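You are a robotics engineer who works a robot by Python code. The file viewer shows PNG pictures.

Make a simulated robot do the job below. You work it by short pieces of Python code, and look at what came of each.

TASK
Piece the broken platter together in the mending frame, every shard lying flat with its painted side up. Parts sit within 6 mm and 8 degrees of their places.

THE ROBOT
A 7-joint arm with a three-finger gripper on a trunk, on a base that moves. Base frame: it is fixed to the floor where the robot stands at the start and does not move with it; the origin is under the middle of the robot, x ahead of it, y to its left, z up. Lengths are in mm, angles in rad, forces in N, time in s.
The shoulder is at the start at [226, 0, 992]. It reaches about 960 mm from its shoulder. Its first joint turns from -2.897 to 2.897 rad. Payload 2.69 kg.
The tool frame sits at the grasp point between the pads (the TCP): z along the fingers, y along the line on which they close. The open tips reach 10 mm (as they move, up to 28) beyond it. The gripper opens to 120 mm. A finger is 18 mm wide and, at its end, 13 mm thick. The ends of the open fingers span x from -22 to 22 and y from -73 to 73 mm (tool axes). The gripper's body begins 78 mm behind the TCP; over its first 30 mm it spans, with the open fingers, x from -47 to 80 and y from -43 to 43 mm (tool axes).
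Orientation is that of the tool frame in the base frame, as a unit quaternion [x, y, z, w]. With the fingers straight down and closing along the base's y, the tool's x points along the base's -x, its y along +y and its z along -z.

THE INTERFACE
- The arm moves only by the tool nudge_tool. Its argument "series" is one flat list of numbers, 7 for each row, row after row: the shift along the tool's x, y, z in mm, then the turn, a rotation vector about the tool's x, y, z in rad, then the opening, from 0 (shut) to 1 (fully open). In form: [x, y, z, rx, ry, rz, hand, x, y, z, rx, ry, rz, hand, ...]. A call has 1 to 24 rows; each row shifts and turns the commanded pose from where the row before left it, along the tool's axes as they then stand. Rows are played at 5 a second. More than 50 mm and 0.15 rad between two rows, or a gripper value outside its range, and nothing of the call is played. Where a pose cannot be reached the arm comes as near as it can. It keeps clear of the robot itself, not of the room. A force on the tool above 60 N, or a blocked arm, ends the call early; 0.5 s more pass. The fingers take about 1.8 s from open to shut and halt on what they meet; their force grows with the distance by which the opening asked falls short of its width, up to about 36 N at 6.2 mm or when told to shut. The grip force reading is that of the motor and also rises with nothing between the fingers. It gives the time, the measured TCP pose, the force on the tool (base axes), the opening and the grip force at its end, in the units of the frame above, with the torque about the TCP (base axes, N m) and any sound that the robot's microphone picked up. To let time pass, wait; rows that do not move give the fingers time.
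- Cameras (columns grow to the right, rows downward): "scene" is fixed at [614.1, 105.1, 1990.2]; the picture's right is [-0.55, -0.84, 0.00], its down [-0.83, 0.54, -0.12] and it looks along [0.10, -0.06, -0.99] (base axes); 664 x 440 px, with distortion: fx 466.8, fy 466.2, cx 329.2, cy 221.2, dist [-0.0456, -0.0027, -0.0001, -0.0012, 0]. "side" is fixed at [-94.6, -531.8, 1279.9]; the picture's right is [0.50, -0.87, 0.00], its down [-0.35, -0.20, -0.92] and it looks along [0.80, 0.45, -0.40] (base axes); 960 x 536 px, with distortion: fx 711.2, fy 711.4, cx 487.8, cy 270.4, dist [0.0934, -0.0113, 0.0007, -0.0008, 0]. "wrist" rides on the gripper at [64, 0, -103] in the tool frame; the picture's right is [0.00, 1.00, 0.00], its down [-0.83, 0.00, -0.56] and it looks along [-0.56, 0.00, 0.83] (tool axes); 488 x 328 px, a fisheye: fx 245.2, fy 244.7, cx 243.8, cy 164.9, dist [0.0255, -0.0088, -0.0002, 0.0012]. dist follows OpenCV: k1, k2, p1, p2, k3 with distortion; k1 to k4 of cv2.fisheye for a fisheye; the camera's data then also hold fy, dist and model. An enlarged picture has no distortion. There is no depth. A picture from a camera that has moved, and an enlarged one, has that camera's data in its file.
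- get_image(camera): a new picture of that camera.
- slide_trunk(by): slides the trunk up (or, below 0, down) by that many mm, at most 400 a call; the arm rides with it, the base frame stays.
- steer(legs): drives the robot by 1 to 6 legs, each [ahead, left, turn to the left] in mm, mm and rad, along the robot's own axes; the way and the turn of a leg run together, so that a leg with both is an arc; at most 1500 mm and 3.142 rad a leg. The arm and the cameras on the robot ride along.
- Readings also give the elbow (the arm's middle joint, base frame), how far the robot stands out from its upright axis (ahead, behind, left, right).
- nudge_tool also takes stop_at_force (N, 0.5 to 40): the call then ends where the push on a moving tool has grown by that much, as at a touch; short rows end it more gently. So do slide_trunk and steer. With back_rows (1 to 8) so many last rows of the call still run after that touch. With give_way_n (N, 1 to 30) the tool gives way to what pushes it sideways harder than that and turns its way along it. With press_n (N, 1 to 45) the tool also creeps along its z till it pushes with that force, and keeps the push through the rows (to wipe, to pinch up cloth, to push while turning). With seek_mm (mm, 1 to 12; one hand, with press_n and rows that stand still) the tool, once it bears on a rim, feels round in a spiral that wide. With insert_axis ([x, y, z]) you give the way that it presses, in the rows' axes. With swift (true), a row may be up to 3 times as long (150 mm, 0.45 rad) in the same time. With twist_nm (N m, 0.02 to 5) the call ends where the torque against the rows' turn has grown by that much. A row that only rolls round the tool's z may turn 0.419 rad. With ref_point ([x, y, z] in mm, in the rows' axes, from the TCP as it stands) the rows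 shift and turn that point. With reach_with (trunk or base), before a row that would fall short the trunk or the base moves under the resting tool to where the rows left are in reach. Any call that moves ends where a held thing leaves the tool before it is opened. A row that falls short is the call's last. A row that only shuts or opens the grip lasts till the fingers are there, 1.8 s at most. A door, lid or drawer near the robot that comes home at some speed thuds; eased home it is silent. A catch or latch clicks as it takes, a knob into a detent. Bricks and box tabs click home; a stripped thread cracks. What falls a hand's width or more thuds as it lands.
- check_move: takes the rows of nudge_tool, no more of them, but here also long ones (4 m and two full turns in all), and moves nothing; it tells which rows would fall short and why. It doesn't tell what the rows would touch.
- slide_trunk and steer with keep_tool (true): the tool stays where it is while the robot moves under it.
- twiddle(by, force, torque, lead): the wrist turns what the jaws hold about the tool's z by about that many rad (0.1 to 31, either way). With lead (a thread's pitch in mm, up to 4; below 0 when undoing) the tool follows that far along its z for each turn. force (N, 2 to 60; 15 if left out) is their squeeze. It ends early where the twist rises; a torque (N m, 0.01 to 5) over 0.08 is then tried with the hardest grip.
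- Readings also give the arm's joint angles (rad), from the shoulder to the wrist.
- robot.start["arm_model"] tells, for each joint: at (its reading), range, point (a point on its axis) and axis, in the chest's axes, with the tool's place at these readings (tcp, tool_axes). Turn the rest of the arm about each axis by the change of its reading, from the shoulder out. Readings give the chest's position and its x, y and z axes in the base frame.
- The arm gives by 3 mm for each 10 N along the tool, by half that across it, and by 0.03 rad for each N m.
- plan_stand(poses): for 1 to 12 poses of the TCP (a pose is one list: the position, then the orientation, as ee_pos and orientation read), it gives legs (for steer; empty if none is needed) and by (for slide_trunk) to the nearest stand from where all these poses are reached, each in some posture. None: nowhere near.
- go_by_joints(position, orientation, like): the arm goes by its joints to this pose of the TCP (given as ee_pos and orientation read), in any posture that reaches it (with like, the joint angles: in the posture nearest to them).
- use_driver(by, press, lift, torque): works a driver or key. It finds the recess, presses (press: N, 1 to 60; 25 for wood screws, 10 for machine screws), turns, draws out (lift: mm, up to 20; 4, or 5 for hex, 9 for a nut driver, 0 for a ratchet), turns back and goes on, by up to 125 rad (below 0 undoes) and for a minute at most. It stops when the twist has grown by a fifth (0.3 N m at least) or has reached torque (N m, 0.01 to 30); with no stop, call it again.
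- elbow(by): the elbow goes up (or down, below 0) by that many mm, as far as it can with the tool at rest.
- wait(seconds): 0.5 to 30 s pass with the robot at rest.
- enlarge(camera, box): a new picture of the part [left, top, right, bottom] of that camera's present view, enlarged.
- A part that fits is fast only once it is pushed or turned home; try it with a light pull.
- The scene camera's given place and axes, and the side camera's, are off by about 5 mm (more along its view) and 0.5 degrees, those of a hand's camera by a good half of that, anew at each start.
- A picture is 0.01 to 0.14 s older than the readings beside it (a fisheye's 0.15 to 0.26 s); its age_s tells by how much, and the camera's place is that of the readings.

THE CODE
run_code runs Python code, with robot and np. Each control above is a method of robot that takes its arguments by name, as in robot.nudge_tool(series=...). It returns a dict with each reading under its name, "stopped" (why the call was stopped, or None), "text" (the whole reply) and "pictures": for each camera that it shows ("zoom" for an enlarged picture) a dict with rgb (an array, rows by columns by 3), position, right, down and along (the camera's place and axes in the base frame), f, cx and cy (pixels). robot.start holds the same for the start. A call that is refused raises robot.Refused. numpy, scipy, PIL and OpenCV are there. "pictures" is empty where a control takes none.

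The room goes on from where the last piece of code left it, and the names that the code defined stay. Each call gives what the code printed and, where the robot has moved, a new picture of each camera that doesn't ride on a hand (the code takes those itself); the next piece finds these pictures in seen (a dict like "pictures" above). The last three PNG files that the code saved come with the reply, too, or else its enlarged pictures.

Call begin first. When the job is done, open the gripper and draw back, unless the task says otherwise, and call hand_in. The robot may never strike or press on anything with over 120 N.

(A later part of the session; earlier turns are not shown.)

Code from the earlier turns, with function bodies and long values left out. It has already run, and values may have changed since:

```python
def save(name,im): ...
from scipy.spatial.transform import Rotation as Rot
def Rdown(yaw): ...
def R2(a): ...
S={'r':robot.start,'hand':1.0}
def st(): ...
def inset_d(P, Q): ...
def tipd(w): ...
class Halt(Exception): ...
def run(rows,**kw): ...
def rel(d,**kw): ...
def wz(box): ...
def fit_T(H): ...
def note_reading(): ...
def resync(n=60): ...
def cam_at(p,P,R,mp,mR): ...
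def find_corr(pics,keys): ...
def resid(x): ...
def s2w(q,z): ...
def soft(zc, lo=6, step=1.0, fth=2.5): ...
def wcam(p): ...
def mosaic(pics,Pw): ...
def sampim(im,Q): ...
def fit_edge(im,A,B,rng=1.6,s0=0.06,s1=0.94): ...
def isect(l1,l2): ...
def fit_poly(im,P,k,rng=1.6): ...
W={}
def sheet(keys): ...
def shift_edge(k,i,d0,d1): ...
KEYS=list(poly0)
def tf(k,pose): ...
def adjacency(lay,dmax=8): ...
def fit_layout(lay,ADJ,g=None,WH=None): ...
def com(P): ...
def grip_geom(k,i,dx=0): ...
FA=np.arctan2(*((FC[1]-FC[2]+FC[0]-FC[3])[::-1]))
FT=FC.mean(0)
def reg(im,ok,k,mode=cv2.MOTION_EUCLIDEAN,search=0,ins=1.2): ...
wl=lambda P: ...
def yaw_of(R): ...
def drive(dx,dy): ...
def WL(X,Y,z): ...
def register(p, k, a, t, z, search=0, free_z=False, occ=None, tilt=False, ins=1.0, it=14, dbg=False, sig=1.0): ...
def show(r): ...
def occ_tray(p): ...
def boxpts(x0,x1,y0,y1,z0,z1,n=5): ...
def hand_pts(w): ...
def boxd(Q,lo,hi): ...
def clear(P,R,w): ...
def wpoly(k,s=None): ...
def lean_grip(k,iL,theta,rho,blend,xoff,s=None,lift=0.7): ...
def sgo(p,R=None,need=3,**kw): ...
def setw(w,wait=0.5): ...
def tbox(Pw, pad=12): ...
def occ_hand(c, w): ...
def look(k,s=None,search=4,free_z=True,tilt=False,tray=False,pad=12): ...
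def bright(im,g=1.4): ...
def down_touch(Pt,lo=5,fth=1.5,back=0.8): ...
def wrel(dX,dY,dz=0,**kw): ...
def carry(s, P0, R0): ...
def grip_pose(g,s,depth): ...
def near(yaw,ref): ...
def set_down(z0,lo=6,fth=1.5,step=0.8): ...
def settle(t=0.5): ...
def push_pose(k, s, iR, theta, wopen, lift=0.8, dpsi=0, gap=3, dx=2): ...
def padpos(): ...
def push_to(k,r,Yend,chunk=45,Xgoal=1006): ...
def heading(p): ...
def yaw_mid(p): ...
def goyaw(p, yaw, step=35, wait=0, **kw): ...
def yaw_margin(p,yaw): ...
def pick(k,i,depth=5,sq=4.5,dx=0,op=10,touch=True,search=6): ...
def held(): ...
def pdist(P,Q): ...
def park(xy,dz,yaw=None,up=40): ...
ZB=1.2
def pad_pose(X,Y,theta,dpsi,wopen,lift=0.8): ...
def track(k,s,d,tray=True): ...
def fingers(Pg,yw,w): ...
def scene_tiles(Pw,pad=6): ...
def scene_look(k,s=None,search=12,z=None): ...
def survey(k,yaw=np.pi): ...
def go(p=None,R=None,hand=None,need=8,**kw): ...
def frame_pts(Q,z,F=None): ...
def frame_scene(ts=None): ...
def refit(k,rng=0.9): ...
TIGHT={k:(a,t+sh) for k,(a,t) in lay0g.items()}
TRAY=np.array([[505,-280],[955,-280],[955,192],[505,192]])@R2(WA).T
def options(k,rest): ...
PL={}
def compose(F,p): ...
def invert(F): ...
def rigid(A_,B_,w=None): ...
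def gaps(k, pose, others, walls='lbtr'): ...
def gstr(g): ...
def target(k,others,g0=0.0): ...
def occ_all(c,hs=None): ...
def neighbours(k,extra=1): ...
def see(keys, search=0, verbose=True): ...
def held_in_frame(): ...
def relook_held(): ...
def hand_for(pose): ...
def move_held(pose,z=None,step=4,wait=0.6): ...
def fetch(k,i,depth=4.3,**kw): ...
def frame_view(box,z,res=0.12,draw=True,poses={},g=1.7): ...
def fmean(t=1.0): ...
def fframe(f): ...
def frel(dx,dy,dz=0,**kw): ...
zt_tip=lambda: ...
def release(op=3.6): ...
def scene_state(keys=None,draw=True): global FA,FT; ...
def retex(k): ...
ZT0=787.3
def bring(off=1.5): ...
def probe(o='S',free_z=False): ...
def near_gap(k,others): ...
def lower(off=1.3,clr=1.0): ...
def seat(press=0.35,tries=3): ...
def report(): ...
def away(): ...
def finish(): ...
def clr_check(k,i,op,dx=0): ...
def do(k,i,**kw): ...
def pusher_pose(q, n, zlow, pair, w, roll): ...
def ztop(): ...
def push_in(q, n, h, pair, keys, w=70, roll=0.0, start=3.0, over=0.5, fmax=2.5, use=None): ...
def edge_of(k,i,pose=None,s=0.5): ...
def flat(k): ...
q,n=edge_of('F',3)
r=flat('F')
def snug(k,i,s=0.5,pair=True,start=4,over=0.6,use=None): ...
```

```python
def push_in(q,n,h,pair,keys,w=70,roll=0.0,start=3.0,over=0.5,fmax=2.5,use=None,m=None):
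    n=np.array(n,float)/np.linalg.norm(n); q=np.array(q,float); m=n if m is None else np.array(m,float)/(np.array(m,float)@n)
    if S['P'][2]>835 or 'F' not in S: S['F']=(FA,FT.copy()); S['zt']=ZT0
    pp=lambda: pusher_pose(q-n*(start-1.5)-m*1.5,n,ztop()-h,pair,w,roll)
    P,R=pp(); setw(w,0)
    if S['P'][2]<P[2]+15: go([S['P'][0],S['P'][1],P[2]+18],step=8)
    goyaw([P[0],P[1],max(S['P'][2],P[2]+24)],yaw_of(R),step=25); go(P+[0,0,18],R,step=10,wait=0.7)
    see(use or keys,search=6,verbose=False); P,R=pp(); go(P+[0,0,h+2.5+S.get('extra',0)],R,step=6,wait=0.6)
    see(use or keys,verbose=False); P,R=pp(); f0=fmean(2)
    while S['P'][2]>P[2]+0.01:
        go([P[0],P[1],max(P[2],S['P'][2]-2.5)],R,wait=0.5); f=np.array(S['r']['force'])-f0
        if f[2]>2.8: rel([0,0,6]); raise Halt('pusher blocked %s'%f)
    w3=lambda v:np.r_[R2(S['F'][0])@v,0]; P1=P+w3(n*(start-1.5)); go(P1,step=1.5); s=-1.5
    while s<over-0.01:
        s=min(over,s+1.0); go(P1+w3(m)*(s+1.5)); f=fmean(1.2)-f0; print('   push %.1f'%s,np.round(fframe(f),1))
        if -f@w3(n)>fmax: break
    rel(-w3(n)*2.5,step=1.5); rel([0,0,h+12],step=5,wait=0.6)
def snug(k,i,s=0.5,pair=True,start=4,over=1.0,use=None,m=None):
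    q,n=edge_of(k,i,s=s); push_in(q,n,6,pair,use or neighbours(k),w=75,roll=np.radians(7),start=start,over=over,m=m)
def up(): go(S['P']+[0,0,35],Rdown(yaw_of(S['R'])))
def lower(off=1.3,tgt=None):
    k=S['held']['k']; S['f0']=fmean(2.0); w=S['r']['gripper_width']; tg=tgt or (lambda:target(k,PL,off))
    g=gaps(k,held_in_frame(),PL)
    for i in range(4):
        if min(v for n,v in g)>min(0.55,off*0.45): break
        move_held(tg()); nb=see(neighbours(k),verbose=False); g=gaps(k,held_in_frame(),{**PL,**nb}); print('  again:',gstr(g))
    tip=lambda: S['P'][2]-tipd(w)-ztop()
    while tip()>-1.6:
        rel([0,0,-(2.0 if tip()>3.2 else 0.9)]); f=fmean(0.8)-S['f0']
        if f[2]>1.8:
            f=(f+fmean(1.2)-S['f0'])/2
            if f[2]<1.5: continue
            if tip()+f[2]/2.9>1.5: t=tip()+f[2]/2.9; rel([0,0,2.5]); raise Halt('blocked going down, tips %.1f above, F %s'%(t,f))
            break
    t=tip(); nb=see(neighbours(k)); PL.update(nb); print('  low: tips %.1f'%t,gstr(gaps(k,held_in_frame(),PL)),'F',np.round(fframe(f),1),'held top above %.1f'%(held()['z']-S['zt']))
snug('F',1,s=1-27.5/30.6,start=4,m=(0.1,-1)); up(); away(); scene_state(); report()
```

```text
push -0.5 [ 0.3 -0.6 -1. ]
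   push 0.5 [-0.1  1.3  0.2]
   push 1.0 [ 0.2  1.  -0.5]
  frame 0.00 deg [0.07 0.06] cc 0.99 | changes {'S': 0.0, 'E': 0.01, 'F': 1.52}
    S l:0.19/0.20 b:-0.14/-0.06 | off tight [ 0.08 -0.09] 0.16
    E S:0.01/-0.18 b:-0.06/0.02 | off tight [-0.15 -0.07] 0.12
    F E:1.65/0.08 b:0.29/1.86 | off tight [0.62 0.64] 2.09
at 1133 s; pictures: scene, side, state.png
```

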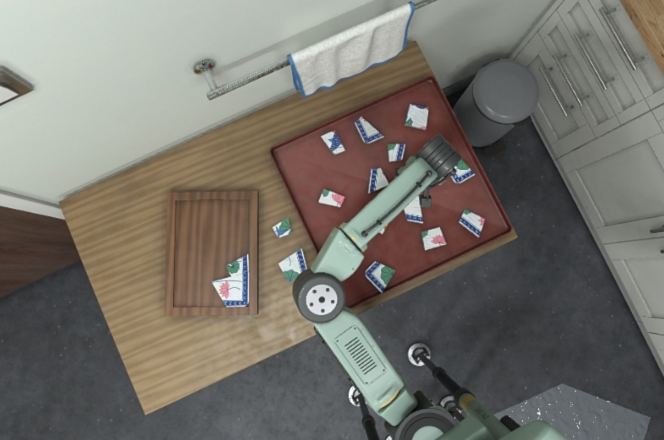

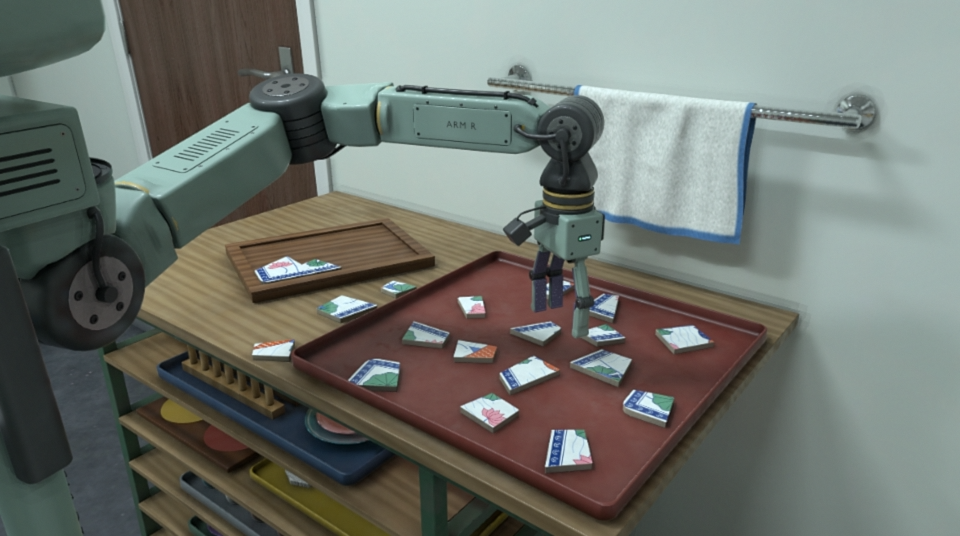

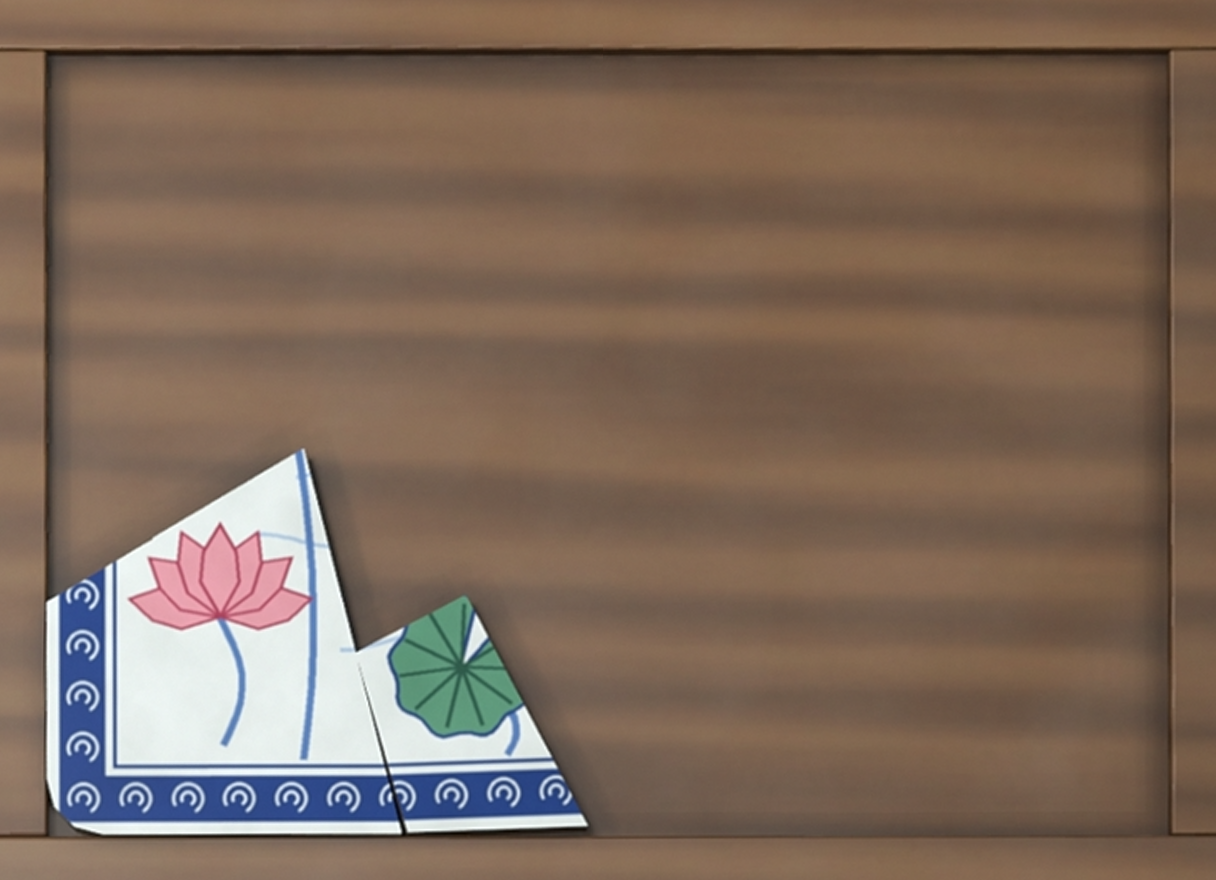

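```python
def push_in(q,n,h,pair,keys,w=70,roll=0.0,start=3.0,over=0.5,fmax=2.5,use=None,m=None,watch=None):
    n=np.array(n,float)/np.linalg.norm(n); q=np.array(q,float); m=n if m is None else np.array(m,float)/(np.array(m,float)@n)
    if S['P'][2]>835 or 'F' not in S: S['F']=(FA,FT.copy()); S['zt']=ZT0
    pp=lambda: pusher_pose(q-n*(start-1.5)-m*1.5,n,ztop()-h,pair,w,roll)
    P,R=pp(); setw(w,0)
    if S['P'][2]<P[2]+15: go([S['P'][0],S['P'][1],P[2]+18],step=8)
    goyaw([P[0],P[1],max(S['P'][2],P[2]+24)],yaw_of(R),step=25); go(P+[0,0,18],R,step=10,wait=0.7)
    see(use or keys,search=6,verbose=False); P,R=pp(); go(P+[0,0,h+2.5+S.get('extra',0)],R,step=6,wait=0.6)
    see(use or keys,verbose=False); P,R=pp(); f0=fmean(2)
    while S['P'][2]>P[2]+0.01:
        go([P[0],P[1],max(P[2],S['P'][2]-2.5)],R,wait=0.5); f=np.array(S['r']['force'])-f0
        if f[2]>2.8: rel([0,0,6]); raise Halt('pusher blocked %s'%f)
    w3=lambda v:np.r_[R2(S['F'][0])@v,0]; P1=P+w3(n*(start-1.5)); go(P1,step=1.5); s=-1.5
    while s<over-0.01:
        s=min(over,s+1.0); go(P1+w3(m)*(s+1.5)); f=fmean(1.2)-f0; txt=''
        if watch:
            see(use or keys,verbose=False); a,t=compose(S['F'],PL[watch]); r=look(watch,dict(a=a,t=t,z=S['zt']),search=0,free_z=False); PL[watch]=compose(invert(S['F']),(r['a'],r['t']))
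            sg=1 if pair else -1; ww=S['r']['gripper_width']; pad=R2(-S['F'][0])@((S['P']+S['R']@np.array([0,sg*ww/2,tipd(ww)]))[:2]-S['F'][1])
            txt='pad %.2f '%((pad-q)@n)+gstr(gaps(watch,PL[watch],PL))+' w %.1f'%ww
        print('   push %.1f'%s,np.round(fframe(f),1),txt)
        if -f@w3(n)>fmax: break
    if watch: save('w.png',bright(S['pic']['rgb'],1.7))
    rel(-w3(n)*2.5,step=1.5); rel([0,0,h+12],step=5,wait=0.6)
def snug(k,i,s=0.5,pair=True,start=4,over=1.0,use=None,m=None,watch=True):
    q,n=edge_of(k,i,s=s); push_in(q,n,6,pair,use or neighbours(k),w=75,roll=np.radians(7),start=start,over=over,m=m,watch=k if watch else None)
snug('F',0,start=5,over=2.0,m=(-0.55,-0.83)); up(); away(); scene_state(); report()
```

```text
push -0.5 [-1.3 -0.4 -0.5] pad -0.07 E:0.64/-0.16 b:0.50/1.34 w 74.2
   push 0.5 [ 0.  -0.6 -0.7] pad 0.96 E:-0.17/-0.15 b:0.53/0.57 w 74.1
   push 1.5 [ 2.5  1.8 -0.1] pad 0.85 E:-0.26/-0.24 b:0.19/0.23 w 75.1
  frame 0.00 deg [0.07 0.06] cc 0.99 | changes {'S': 0.02, 'E': 0.03, 'F': 0.4}
    S l:0.20/0.18 b:-0.11/-0.06 | off tight [ 0.08 -0.08] 0.14
    E S:0.01/-0.18 b:-0.05/0.01 | off tight [-0.15 -0.06] 0.09
    F E:0.07/0.07 b:-0.10/-0.07 | off tight [-0.02 -0.16] 0.14
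at 1160 s; pictures: scene, side, w.png, state.png
```

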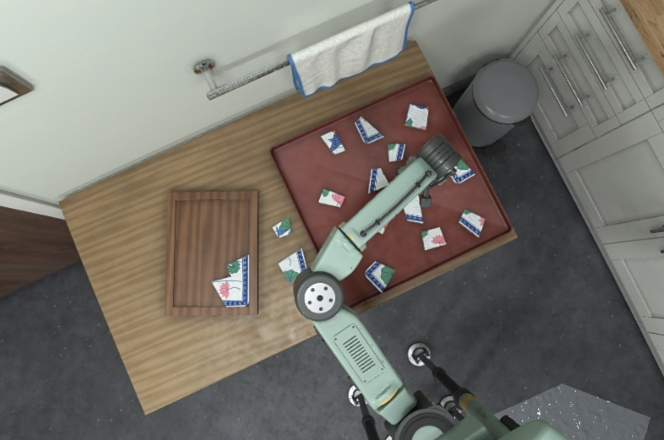

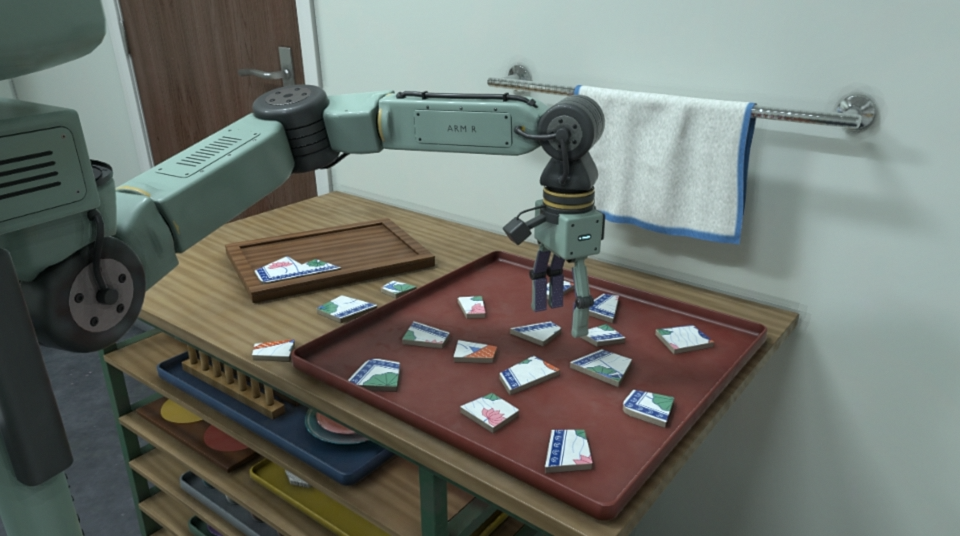

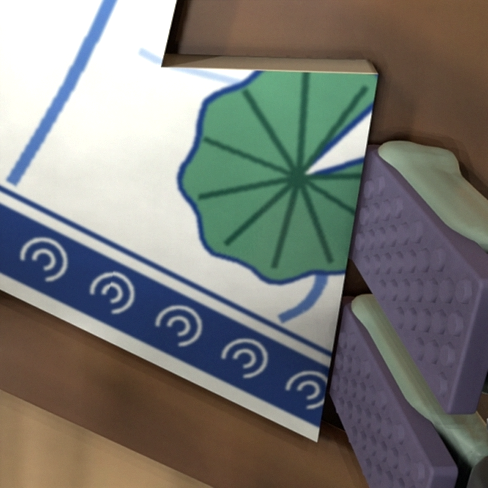

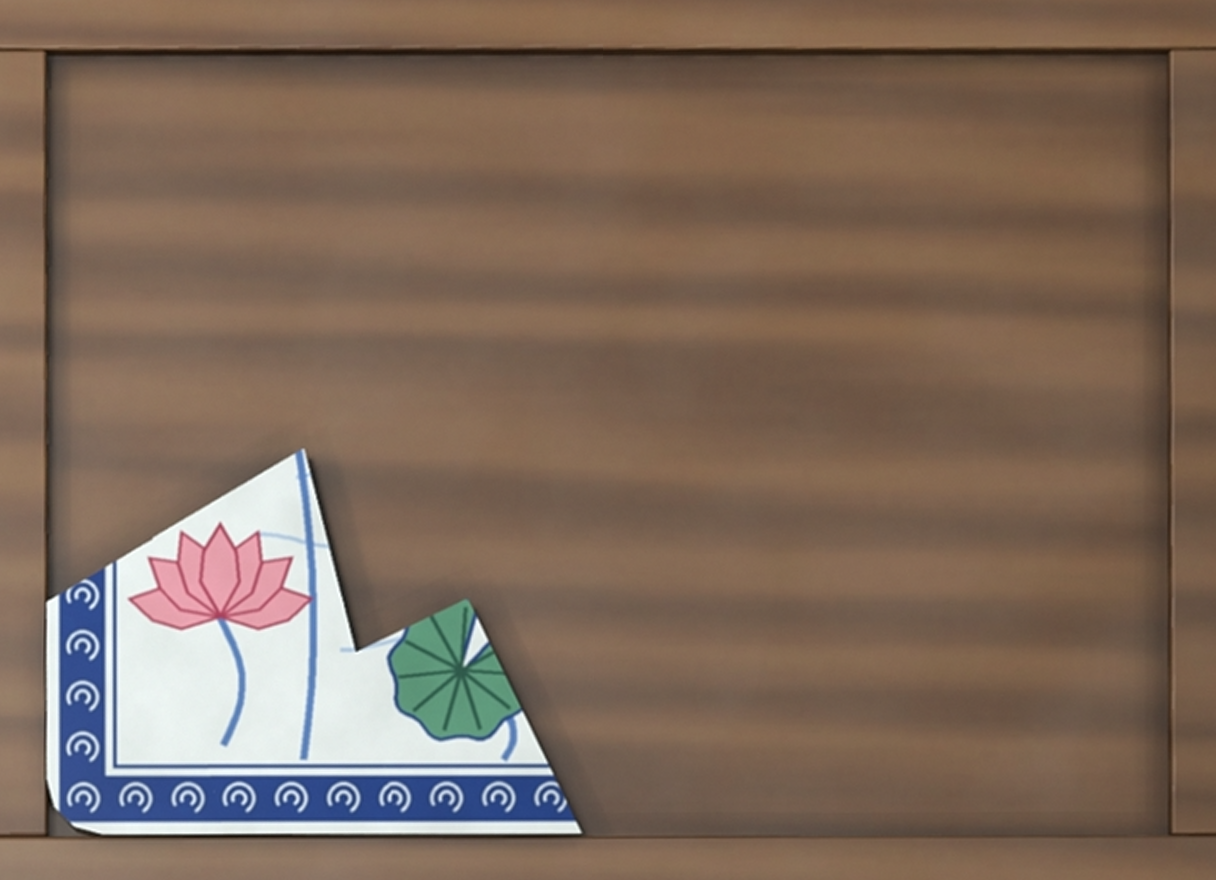

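```python
def do(k,i,depth=4.0,press=0.35,**kw):
    fetch(k,i,depth=depth,**kw); bring(1.5); lower(); seat(press); finish(); away(); scene_state(neighbours(k)+[k]); report()
r=scene_look('N',z=774.7); print(show(r),clr_check('N',1,10))
do('N',1)
```

```text
a 0.02 t [ 640.11 -172.31] z 774.70 sl [0. 0.] cc 0.79 vis 1.00 (np.float64(13.9), np.float64(118.8))
scene view poor a 0.02 t [ 640.11 -172.31] z 774.70 sl [0. 0.] cc 0.79 vis 1.00
N touch None w 45.0 44.3 grip 19.8 F [-0.1, -0.1, 0.1] | a -0.12 t [ 640.08 -171.77] z 773.50 sl [0. 0.] cc 0.99 vis 1.00 | a 0.03 t [ 639.77 -171.54] z 774.04 sl [ 0.006 -0.004] cc 0.98 vis 0.98
  lifted: slip [0. 0.] 0.0 [ 0.006 -0.004] grip 19.8
  depth in hand 4.15
  held moved 0.02 grip 20.0
   see zt 787.40 [-0.43  0.28 -0.01] {'F': '0.13(v0.5)', 'E': '0.06(v1.0)', 'S': '0.07(v1.0)'}
   see zt 787.00 [-0.34  0.25 -0.04] {'F': '0.13(v0.6)', 'E': '0.07(v1.0)', 'S': '0.09(v1.0)'}
  hover: F:1.90/1.65 b:1.44/1.70
   see zt 786.91 [-0.49  0.39 -0.06] {'F': '0.09(v0.6)', 'E': '0.07(v1.0)', 'S': '0.12(v1.0)'}
  low: tips 0.4 F:2.08/1.82 b:1.73/1.98 F [-0.5 -0.   1.6] held top above 4.6
  seat: F:0.14/-0.03 b:-0.39/-0.16 F [ 0.6 -1.2  1.7] slip 0.04
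  released N shift [0.63 0.68] turn -0.16 z-zt -0.58 slope [0.007 0.007] cc 0.97
  frame 0.00 deg [0.06 0.06] cc 0.99 | changes {'F': 0.09, 'E': 0.03, 'S': 0.1, 'N': 1.1}
    S l:0.20/0.18 b:-0.11/-0.06 | off tight [ 0.08 -0.08] 0.14
    E S:0.01/-0.18 b:-0.05/0.02 | off tight [-0.14 -0.06] 0.09
    F E:0.08/0.07 b:-0.12/-0.09 | off tight [-0.01 -0.18] 0.14
    N F:-0.02/-0.01 b:0.70/0.89 | off tight [-0.54  0.85] 0.19
at 1204 s; pictures: scene, side, state.png
```

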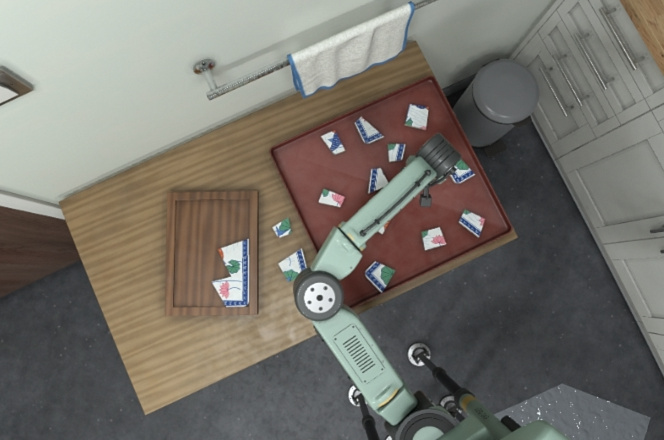

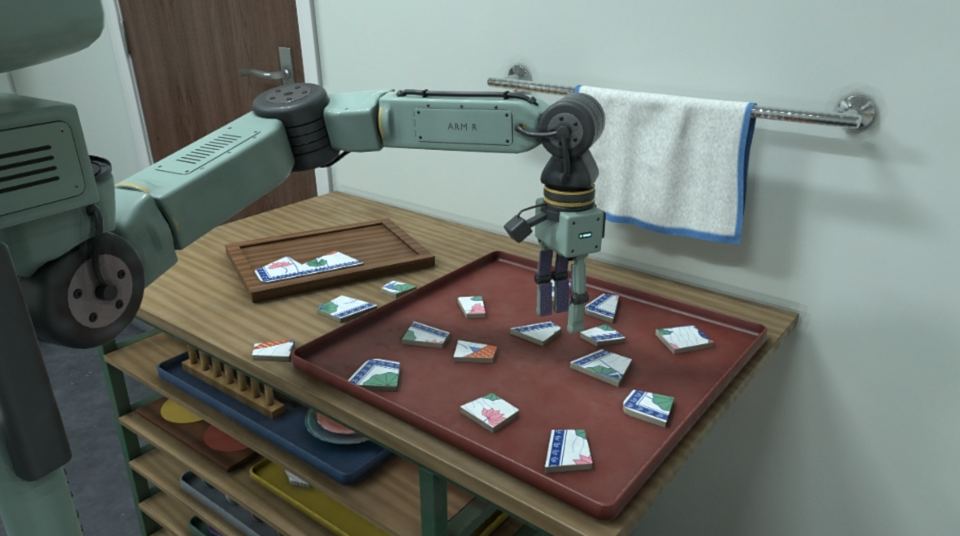

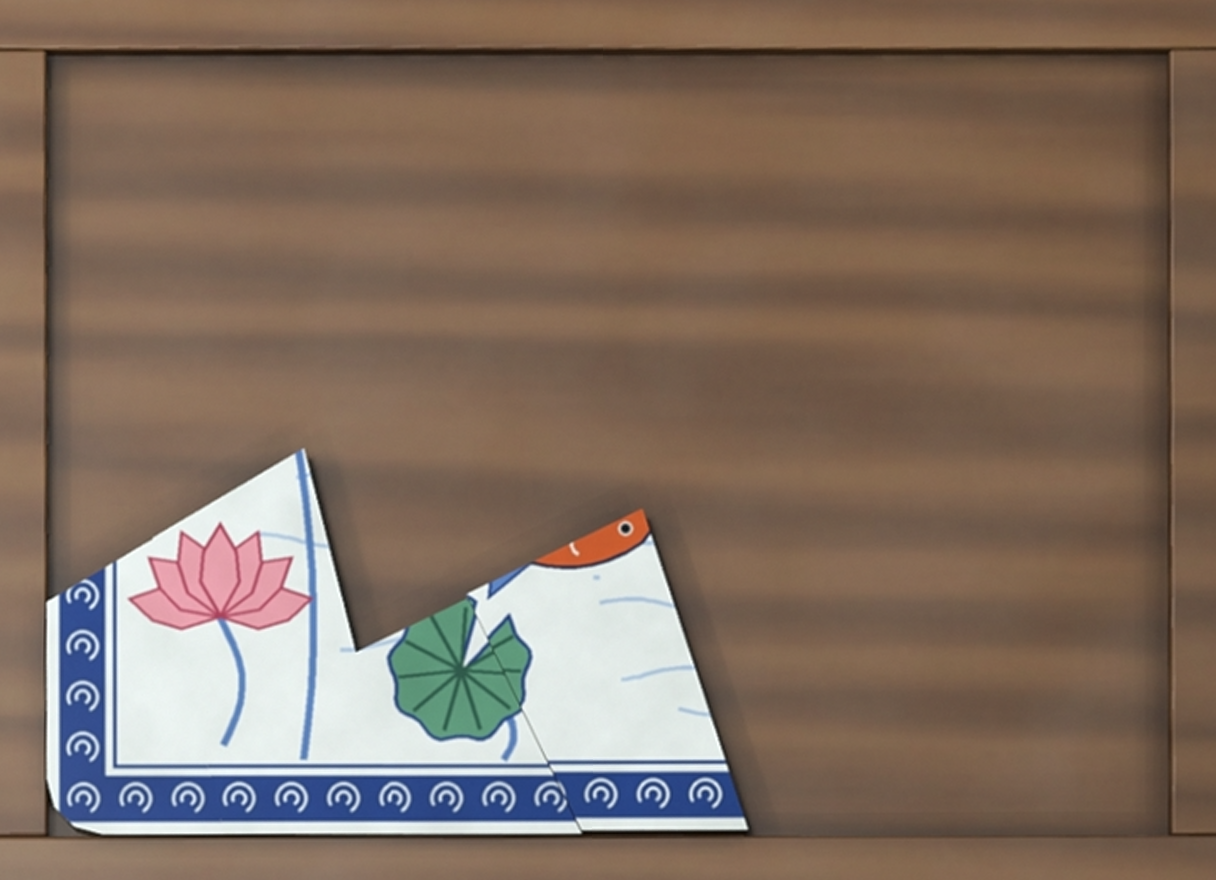

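```python
snug('N',1,s=0.5,start=4,over=1.6,m=(-0.4,-0.92),use='ESF'); up(); away(); scene_state(); report()
```

```text
push -0.5 [ 0.9  0.  -0.6] pad -0.75 F:-0.00/0.16 b:0.70/0.79 w 75.0
   push 0.5 [-0.3  0.5 -0.5] pad 0.92 F:-0.09/-0.07 b:0.69/0.88 w 74.6
   push 1.5 [ 0.3  0.7 -0.7] pad 0.93 F:-0.31/-0.05 b:0.54/0.57 w 75.0
   push 1.6 [0.3 1.1 0.5] pad 0.99 F:-0.36/-0.10 b:0.54/0.58 w 75.0
  frame 0.00 deg [0.06 0.06] cc 0.99 | changes {'S': 0.0, 'E': 0.01, 'F': 0.02, 'N': 0.15}
    S l:0.20/0.18 b:-0.12/-0.06 | off tight [ 0.08 -0.08] 0.13
    E S:0.01/-0.18 b:-0.05/0.01 | off tight [-0.15 -0.06] 0.09
    F E:0.07/0.07 b:-0.13/-0.10 | off tight [-0.02 -0.19] 0.13
    N F:-0.22/-0.10 b:0.50/0.62 | off tight [-0.63  0.64] 0.09
at 1233 s; pictures: scene, side, w.png, state.png
```

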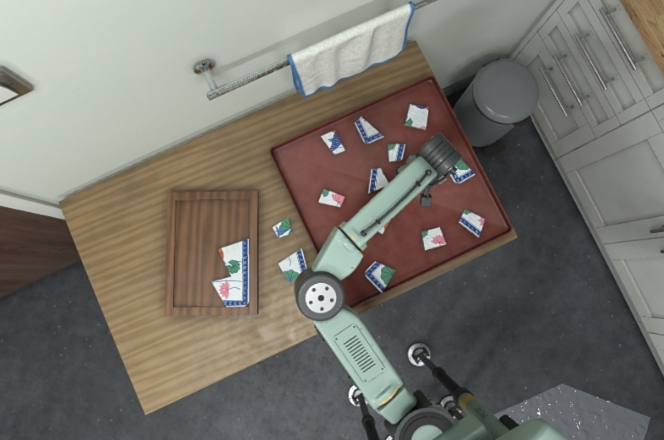

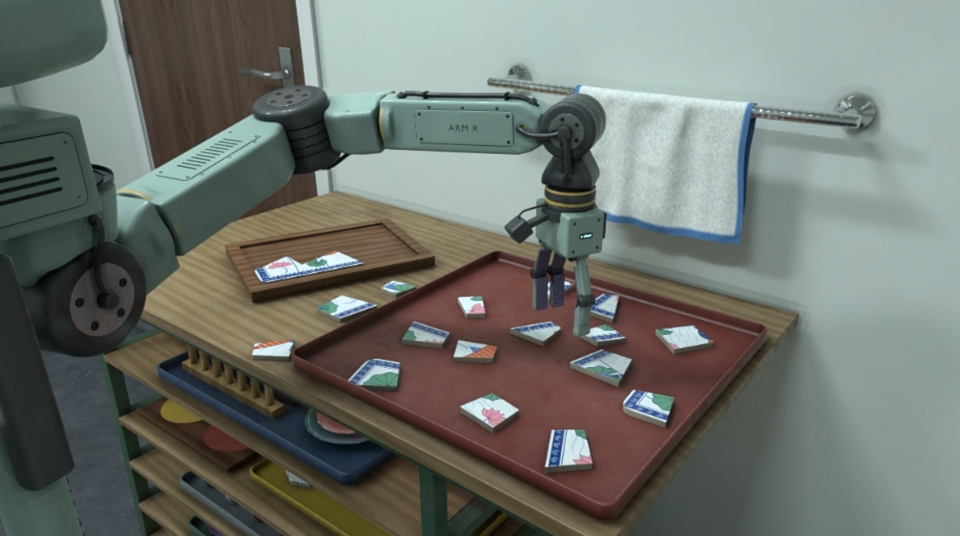

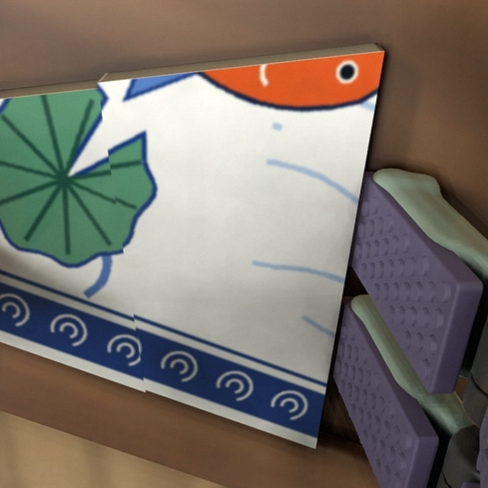

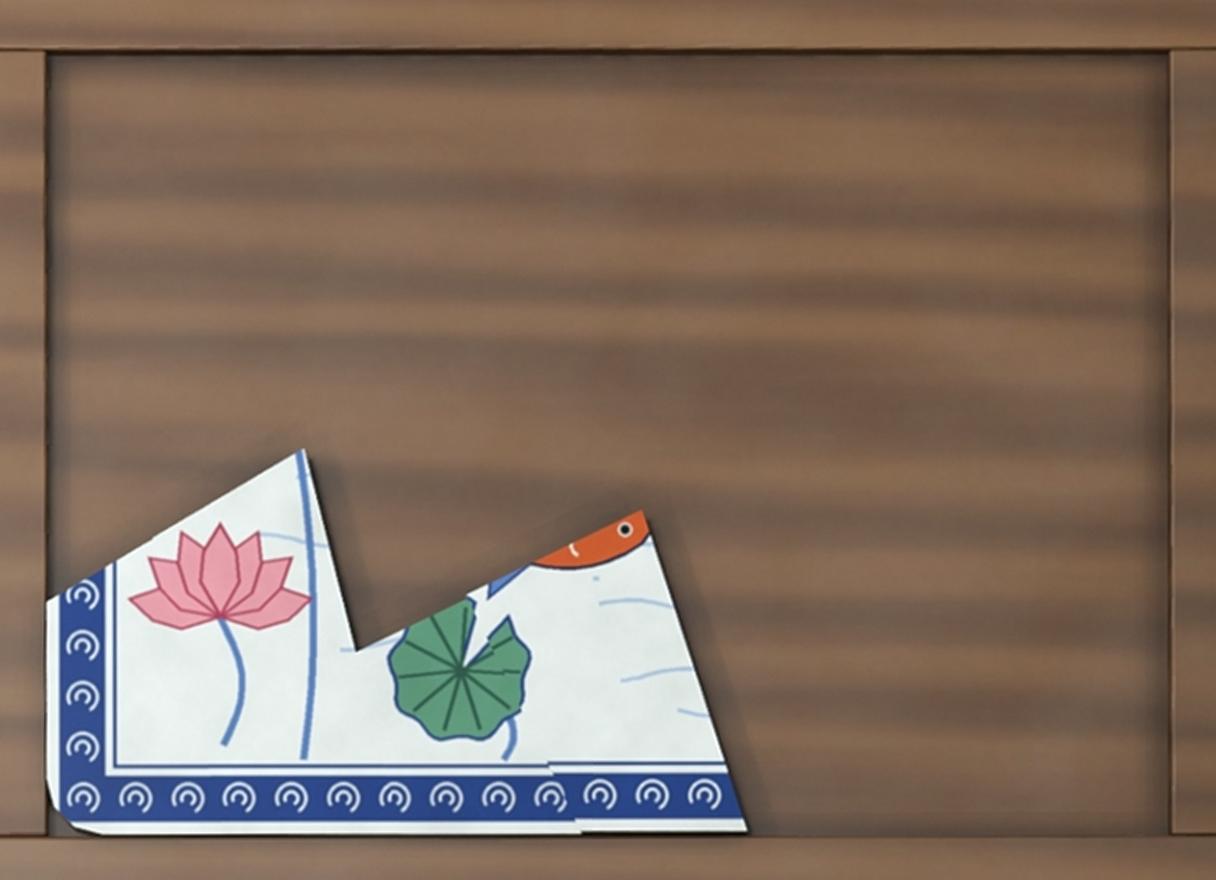

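```python
snug('N',2,s=0.45,start=4,over=2.0,use='ESF'); up(); away(); scene_state(); report()
```

```text
push -0.5 [ 0.1 -0.4  0.1] pad -0.21 F:-0.35/-0.09 b:0.39/0.42 w 75.2
   push 0.5 [-0.5  1.6 -0.9] pad 0.49 F:-0.04/-0.01 b:-0.15/0.03 w 75.2
   push 1.5 [-0.2  2.8  0. ] pad 0.62 F:-0.01/0.00 b:-0.17/0.03 w 75.2
  frame 0.00 deg [0.06 0.05] cc 0.99 | changes {'S': 0.01, 'E': 0.02, 'F': 0.02, 'N': 0.16}
    S l:0.20/0.19 b:-0.12/-0.06 | off tight [ 0.08 -0.08] 0.14
    E S:0.01/-0.17 b:-0.05/0.02 | off tight [-0.14 -0.06] 0.10
    F E:0.08/0.07 b:-0.13/-0.09 | off tight [-0.   -0.19] 0.14
    N F:-0.12/-0.16 b:-0.19/0.04 | off tight [-0.25 -0.03] 0.23
at 1260 s; pictures: scene, side, w.png, state.png
```

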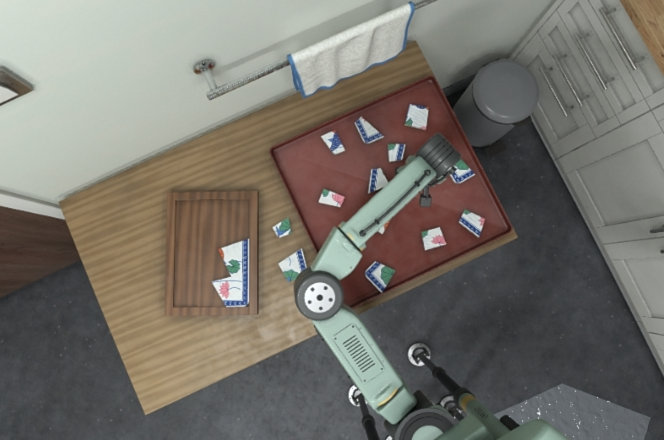

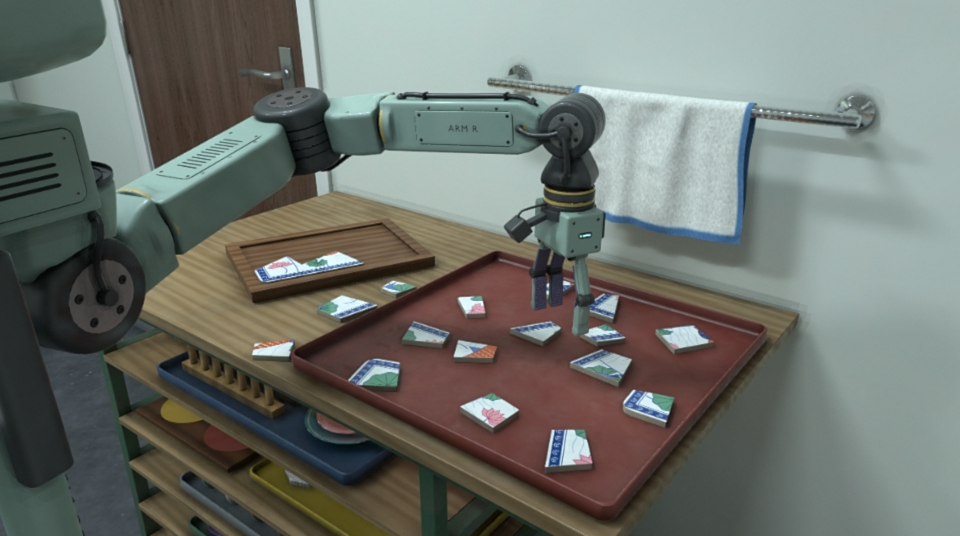

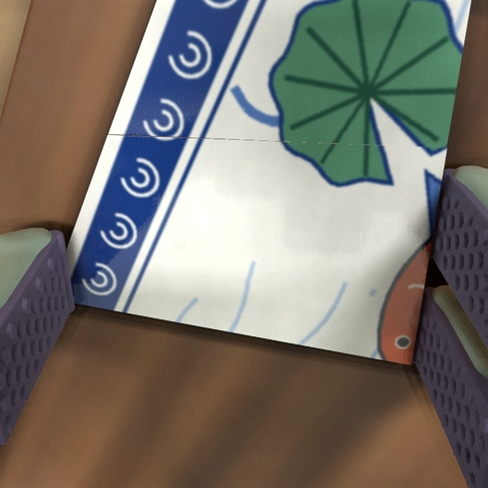

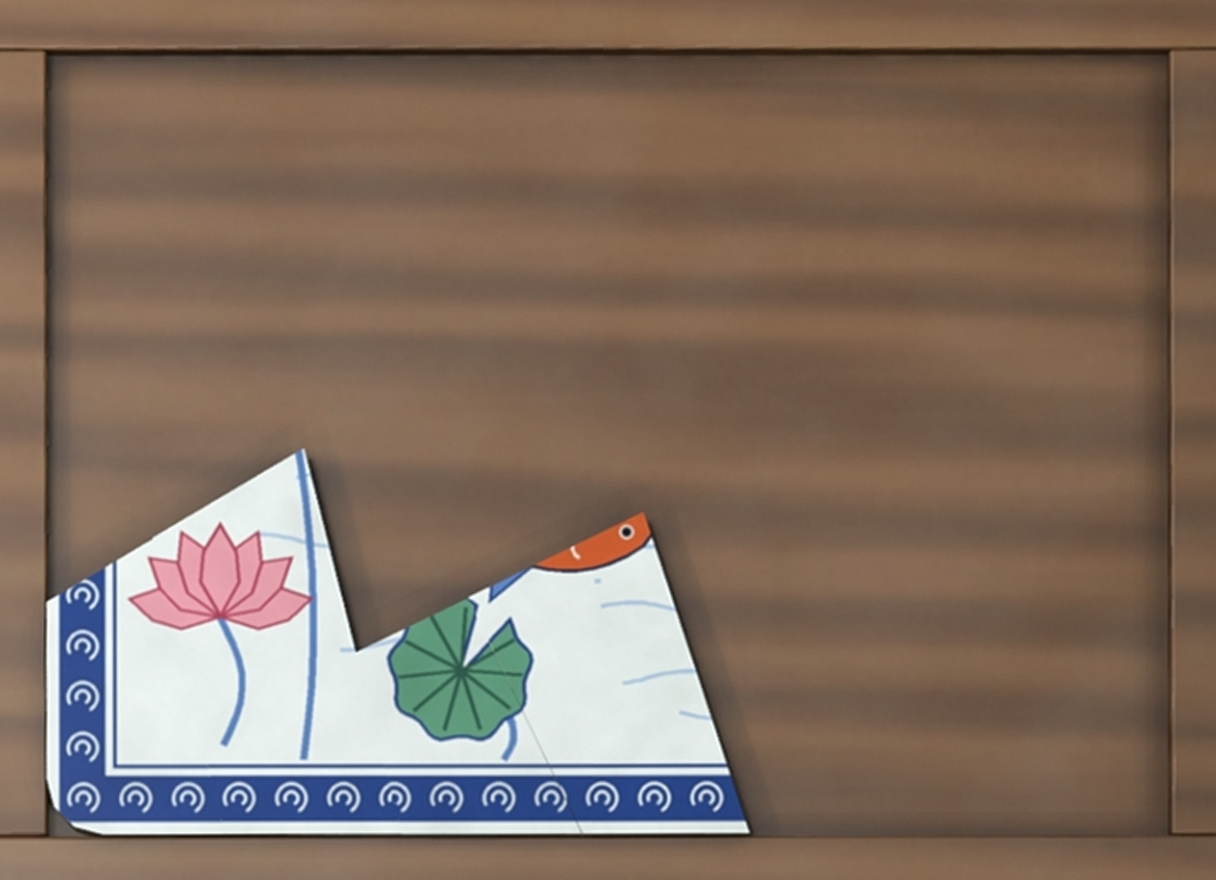

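```python
def report(keys=None):
    for k in (keys or PL): print('   ',k,gstr(gaps(k,PL[k],{o:PL[o] for o in list(PL)[:list(PL).index(k)]})),'| off tight',np.round(PL[k][1]-TIGHT[k][1],2),'%.2f'%np.degrees((PL[k][0]-TIGHT[k][0]+np.pi)%(2*np.pi)-np.pi))
def do(k,i,depth=4.0,press=0.45,**kw):
    fetch(k,i,depth=depth,**kw); bring(1.5); lower(); seat(press); finish(); away(); ks=neighbours(k)+[k]; scene_state(ks); report(ks)
do('T',0)
```

```text
scene view poor a -5.28 t [536.51 173.98] z 770.50 sl [0. 0.] cc 0.13 vis 1.00
T touch None w 53.5 53.8 grip 20.9 F [-0.2, -0.2, 0.6] | a 0.41 t [528.66 176.15] z 770.82 sl [0. 0.] cc 0.96 vis 1.00 | a -0.10 t [528.74 176.32] z 770.21 sl [ 0.006 -0.004] cc 0.94 vis 0.99
  lifted: slip [0.02 0.03] -0.06 [ 0.008 -0.004] grip 20.9
  depth in hand 3.18
  held moved 0.03 grip 20.6
   ( S not used a 43.48 t [691.26 346.98] z 787.23 sl [0. 0.] cc 0.78 vis 0.78 )
   see zt 786.67 [ 0.69 -0.09 -0.78] {'E': '0.18(v1.0)', 'F': '0.08(v1.0)', 'N': '0.17(v0.5)'}
   ( S not used a 43.48 t [691.35 346.49] z 786.95 sl [0. 0.] cc 0.78 vis 0.76 )
   see zt 786.45 [ 0.62 -0.12 -0.66] {'E': '0.20(v1.0)', 'F': '0.09(v1.0)', 'N': '0.16(v0.5)'}
  hover: E:1.16/1.10 F:2.07/2.04 N:1.81/1.79
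   ( S not used a 43.50 t [691.15 346.45] z 786.02 sl [0. 0.] cc 0.78 vis 0.75 )
   see zt 785.23 [ 0.83 -0.22 -0.79] {'E': '0.23(v1.0)', 'F': '0.09(v0.9)', 'N': '0.20(v0.5)'}
  low: tips -0.9 E:1.32/1.24 F:2.19/2.16 N:1.92/1.89 F [0.2 0.5 3.3] held top above 3.5
  seat: E:0.02/-0.06 F:0.28/0.21 N:0.01/-0.03 F [0.3 1.5 3.7] slip 0.07
  released T shift [0.41 0.48] turn 0.91 z-zt -0.08 slope [-0.   -0.01] cc 0.92
  frame 0.00 deg [0.06 0.05] cc 0.99 | changes {'E': 0.25, 'F': 0.08, 'N': 0.26, 'S': 0.03, 'T': 1.17}
    E S:0.01/-0.17 b:-0.08/0.02 | off tight [-0.15 -0.08] 0.13
    F E:0.08/0.10 b:-0.12/-0.09 | off tight [ 0.01 -0.18] 0.15
    N F:-0.14/-0.17 b:-0.19/0.04 | off tight [-0.25 -0.03] 0.23
    S l:0.18/0.20 b:-0.14/-0.05 | off tight [ 0.07 -0.09] 0.17
    T E:1.31/0.31 F:0.74/0.09 N:0.87/0.52 | off tight [0.2  0.51] 1.26
at 1302 s; pictures: scene, side, state.png
```

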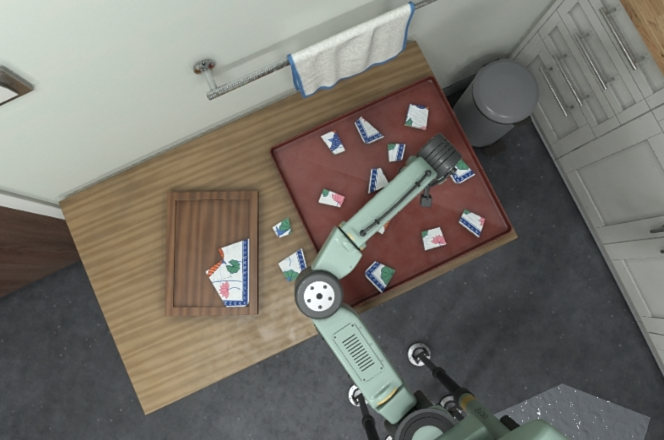

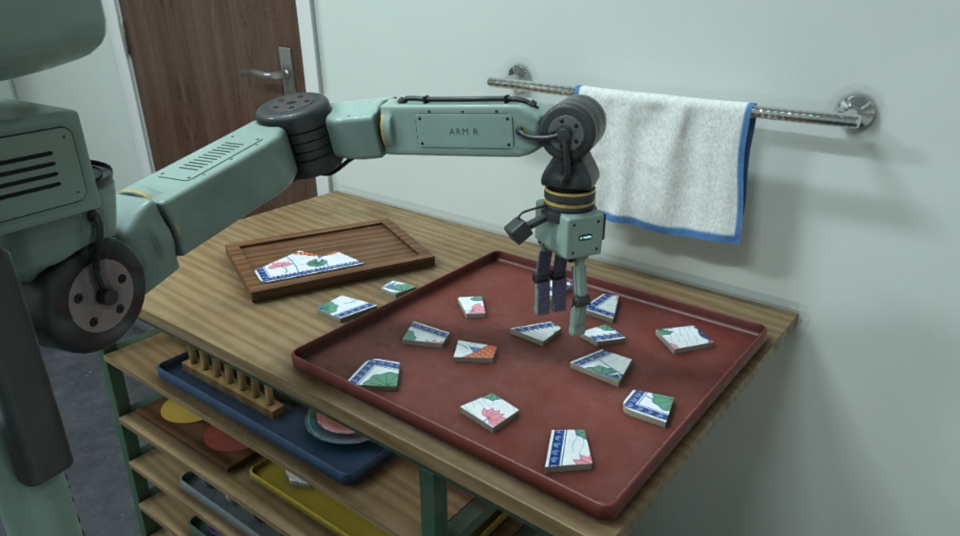

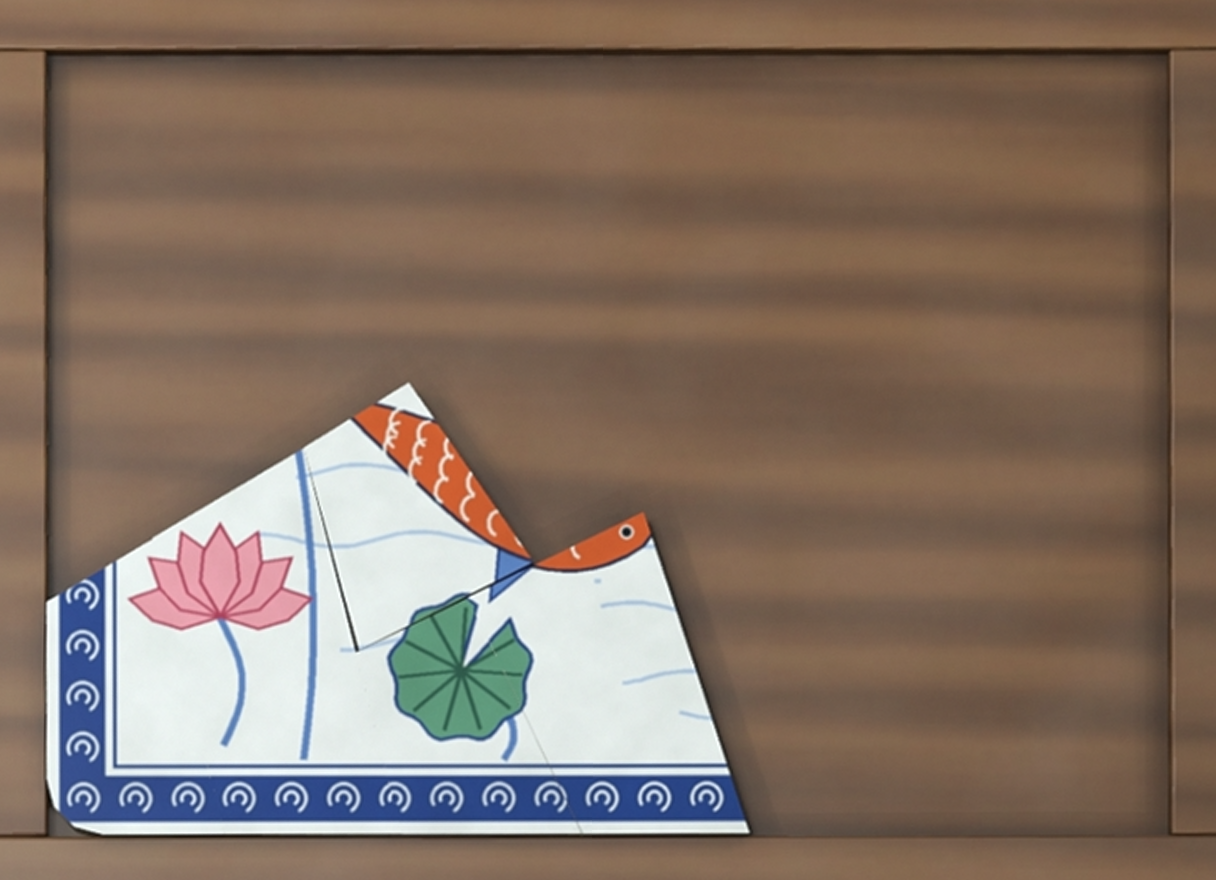

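```python
retex('T')
def tidy(k,i,**kw):
    snug(k,i,**kw); up(); away(); ks=neighbours(k)+[k]; scene_state(ks); report(ks)
tidy('T',3,s=0.55,over=2.0,use='EFN')
```

```text
T [(np.float64(0.15), np.float64(0.15)), (np.float64(-0.2), np.float64(0.2)), (np.float64(-0.25), np.float64(0.25)), (np.float64(0.05), np.float64(0.1))]
   push -0.5 [ 0.7 -1.3 -1.1] pad -0.03 E:0.85/0.41 F:0.74/0.43 N:0.69/0.52 w 74.6
   push 0.5 [ 0.9 -0.3  0.5] pad 0.52 E:0.26/0.35 F:0.90/0.90 N:0.68/0.68 w 74.6
   push 1.5 [3.4 1.7 0.3] pad 0.66 E:0.15/0.27 F:0.56/0.58 N:0.34/0.35 w 75.1
  frame 0.00 deg [0.05 0.05] cc 0.99 | changes {'E': 0.04, 'F': 0.04, 'N': 0.0, 'S': 0.03, 'T': 0.23}
    E S:0.00/-0.17 b:-0.08/0.05 | off tight [-0.14 -0.07] 0.17
    F E:0.08/0.10 b:-0.12/-0.06 | off tight [ 0.04 -0.17] 0.18
    N F:-0.19/-0.18 b:-0.18/0.04 | off tight [-0.25 -0.02] 0.23
    S l:0.18/0.23 b:-0.15/-0.04 | off tight [ 0.08 -0.09] 0.21
    T E:0.26/0.23 F:0.43/0.36 N:0.27/0.22 | off tight [-0.2   0.08] 0.23
at 1330 s; pictures: scene, side, w.png, state.png
```

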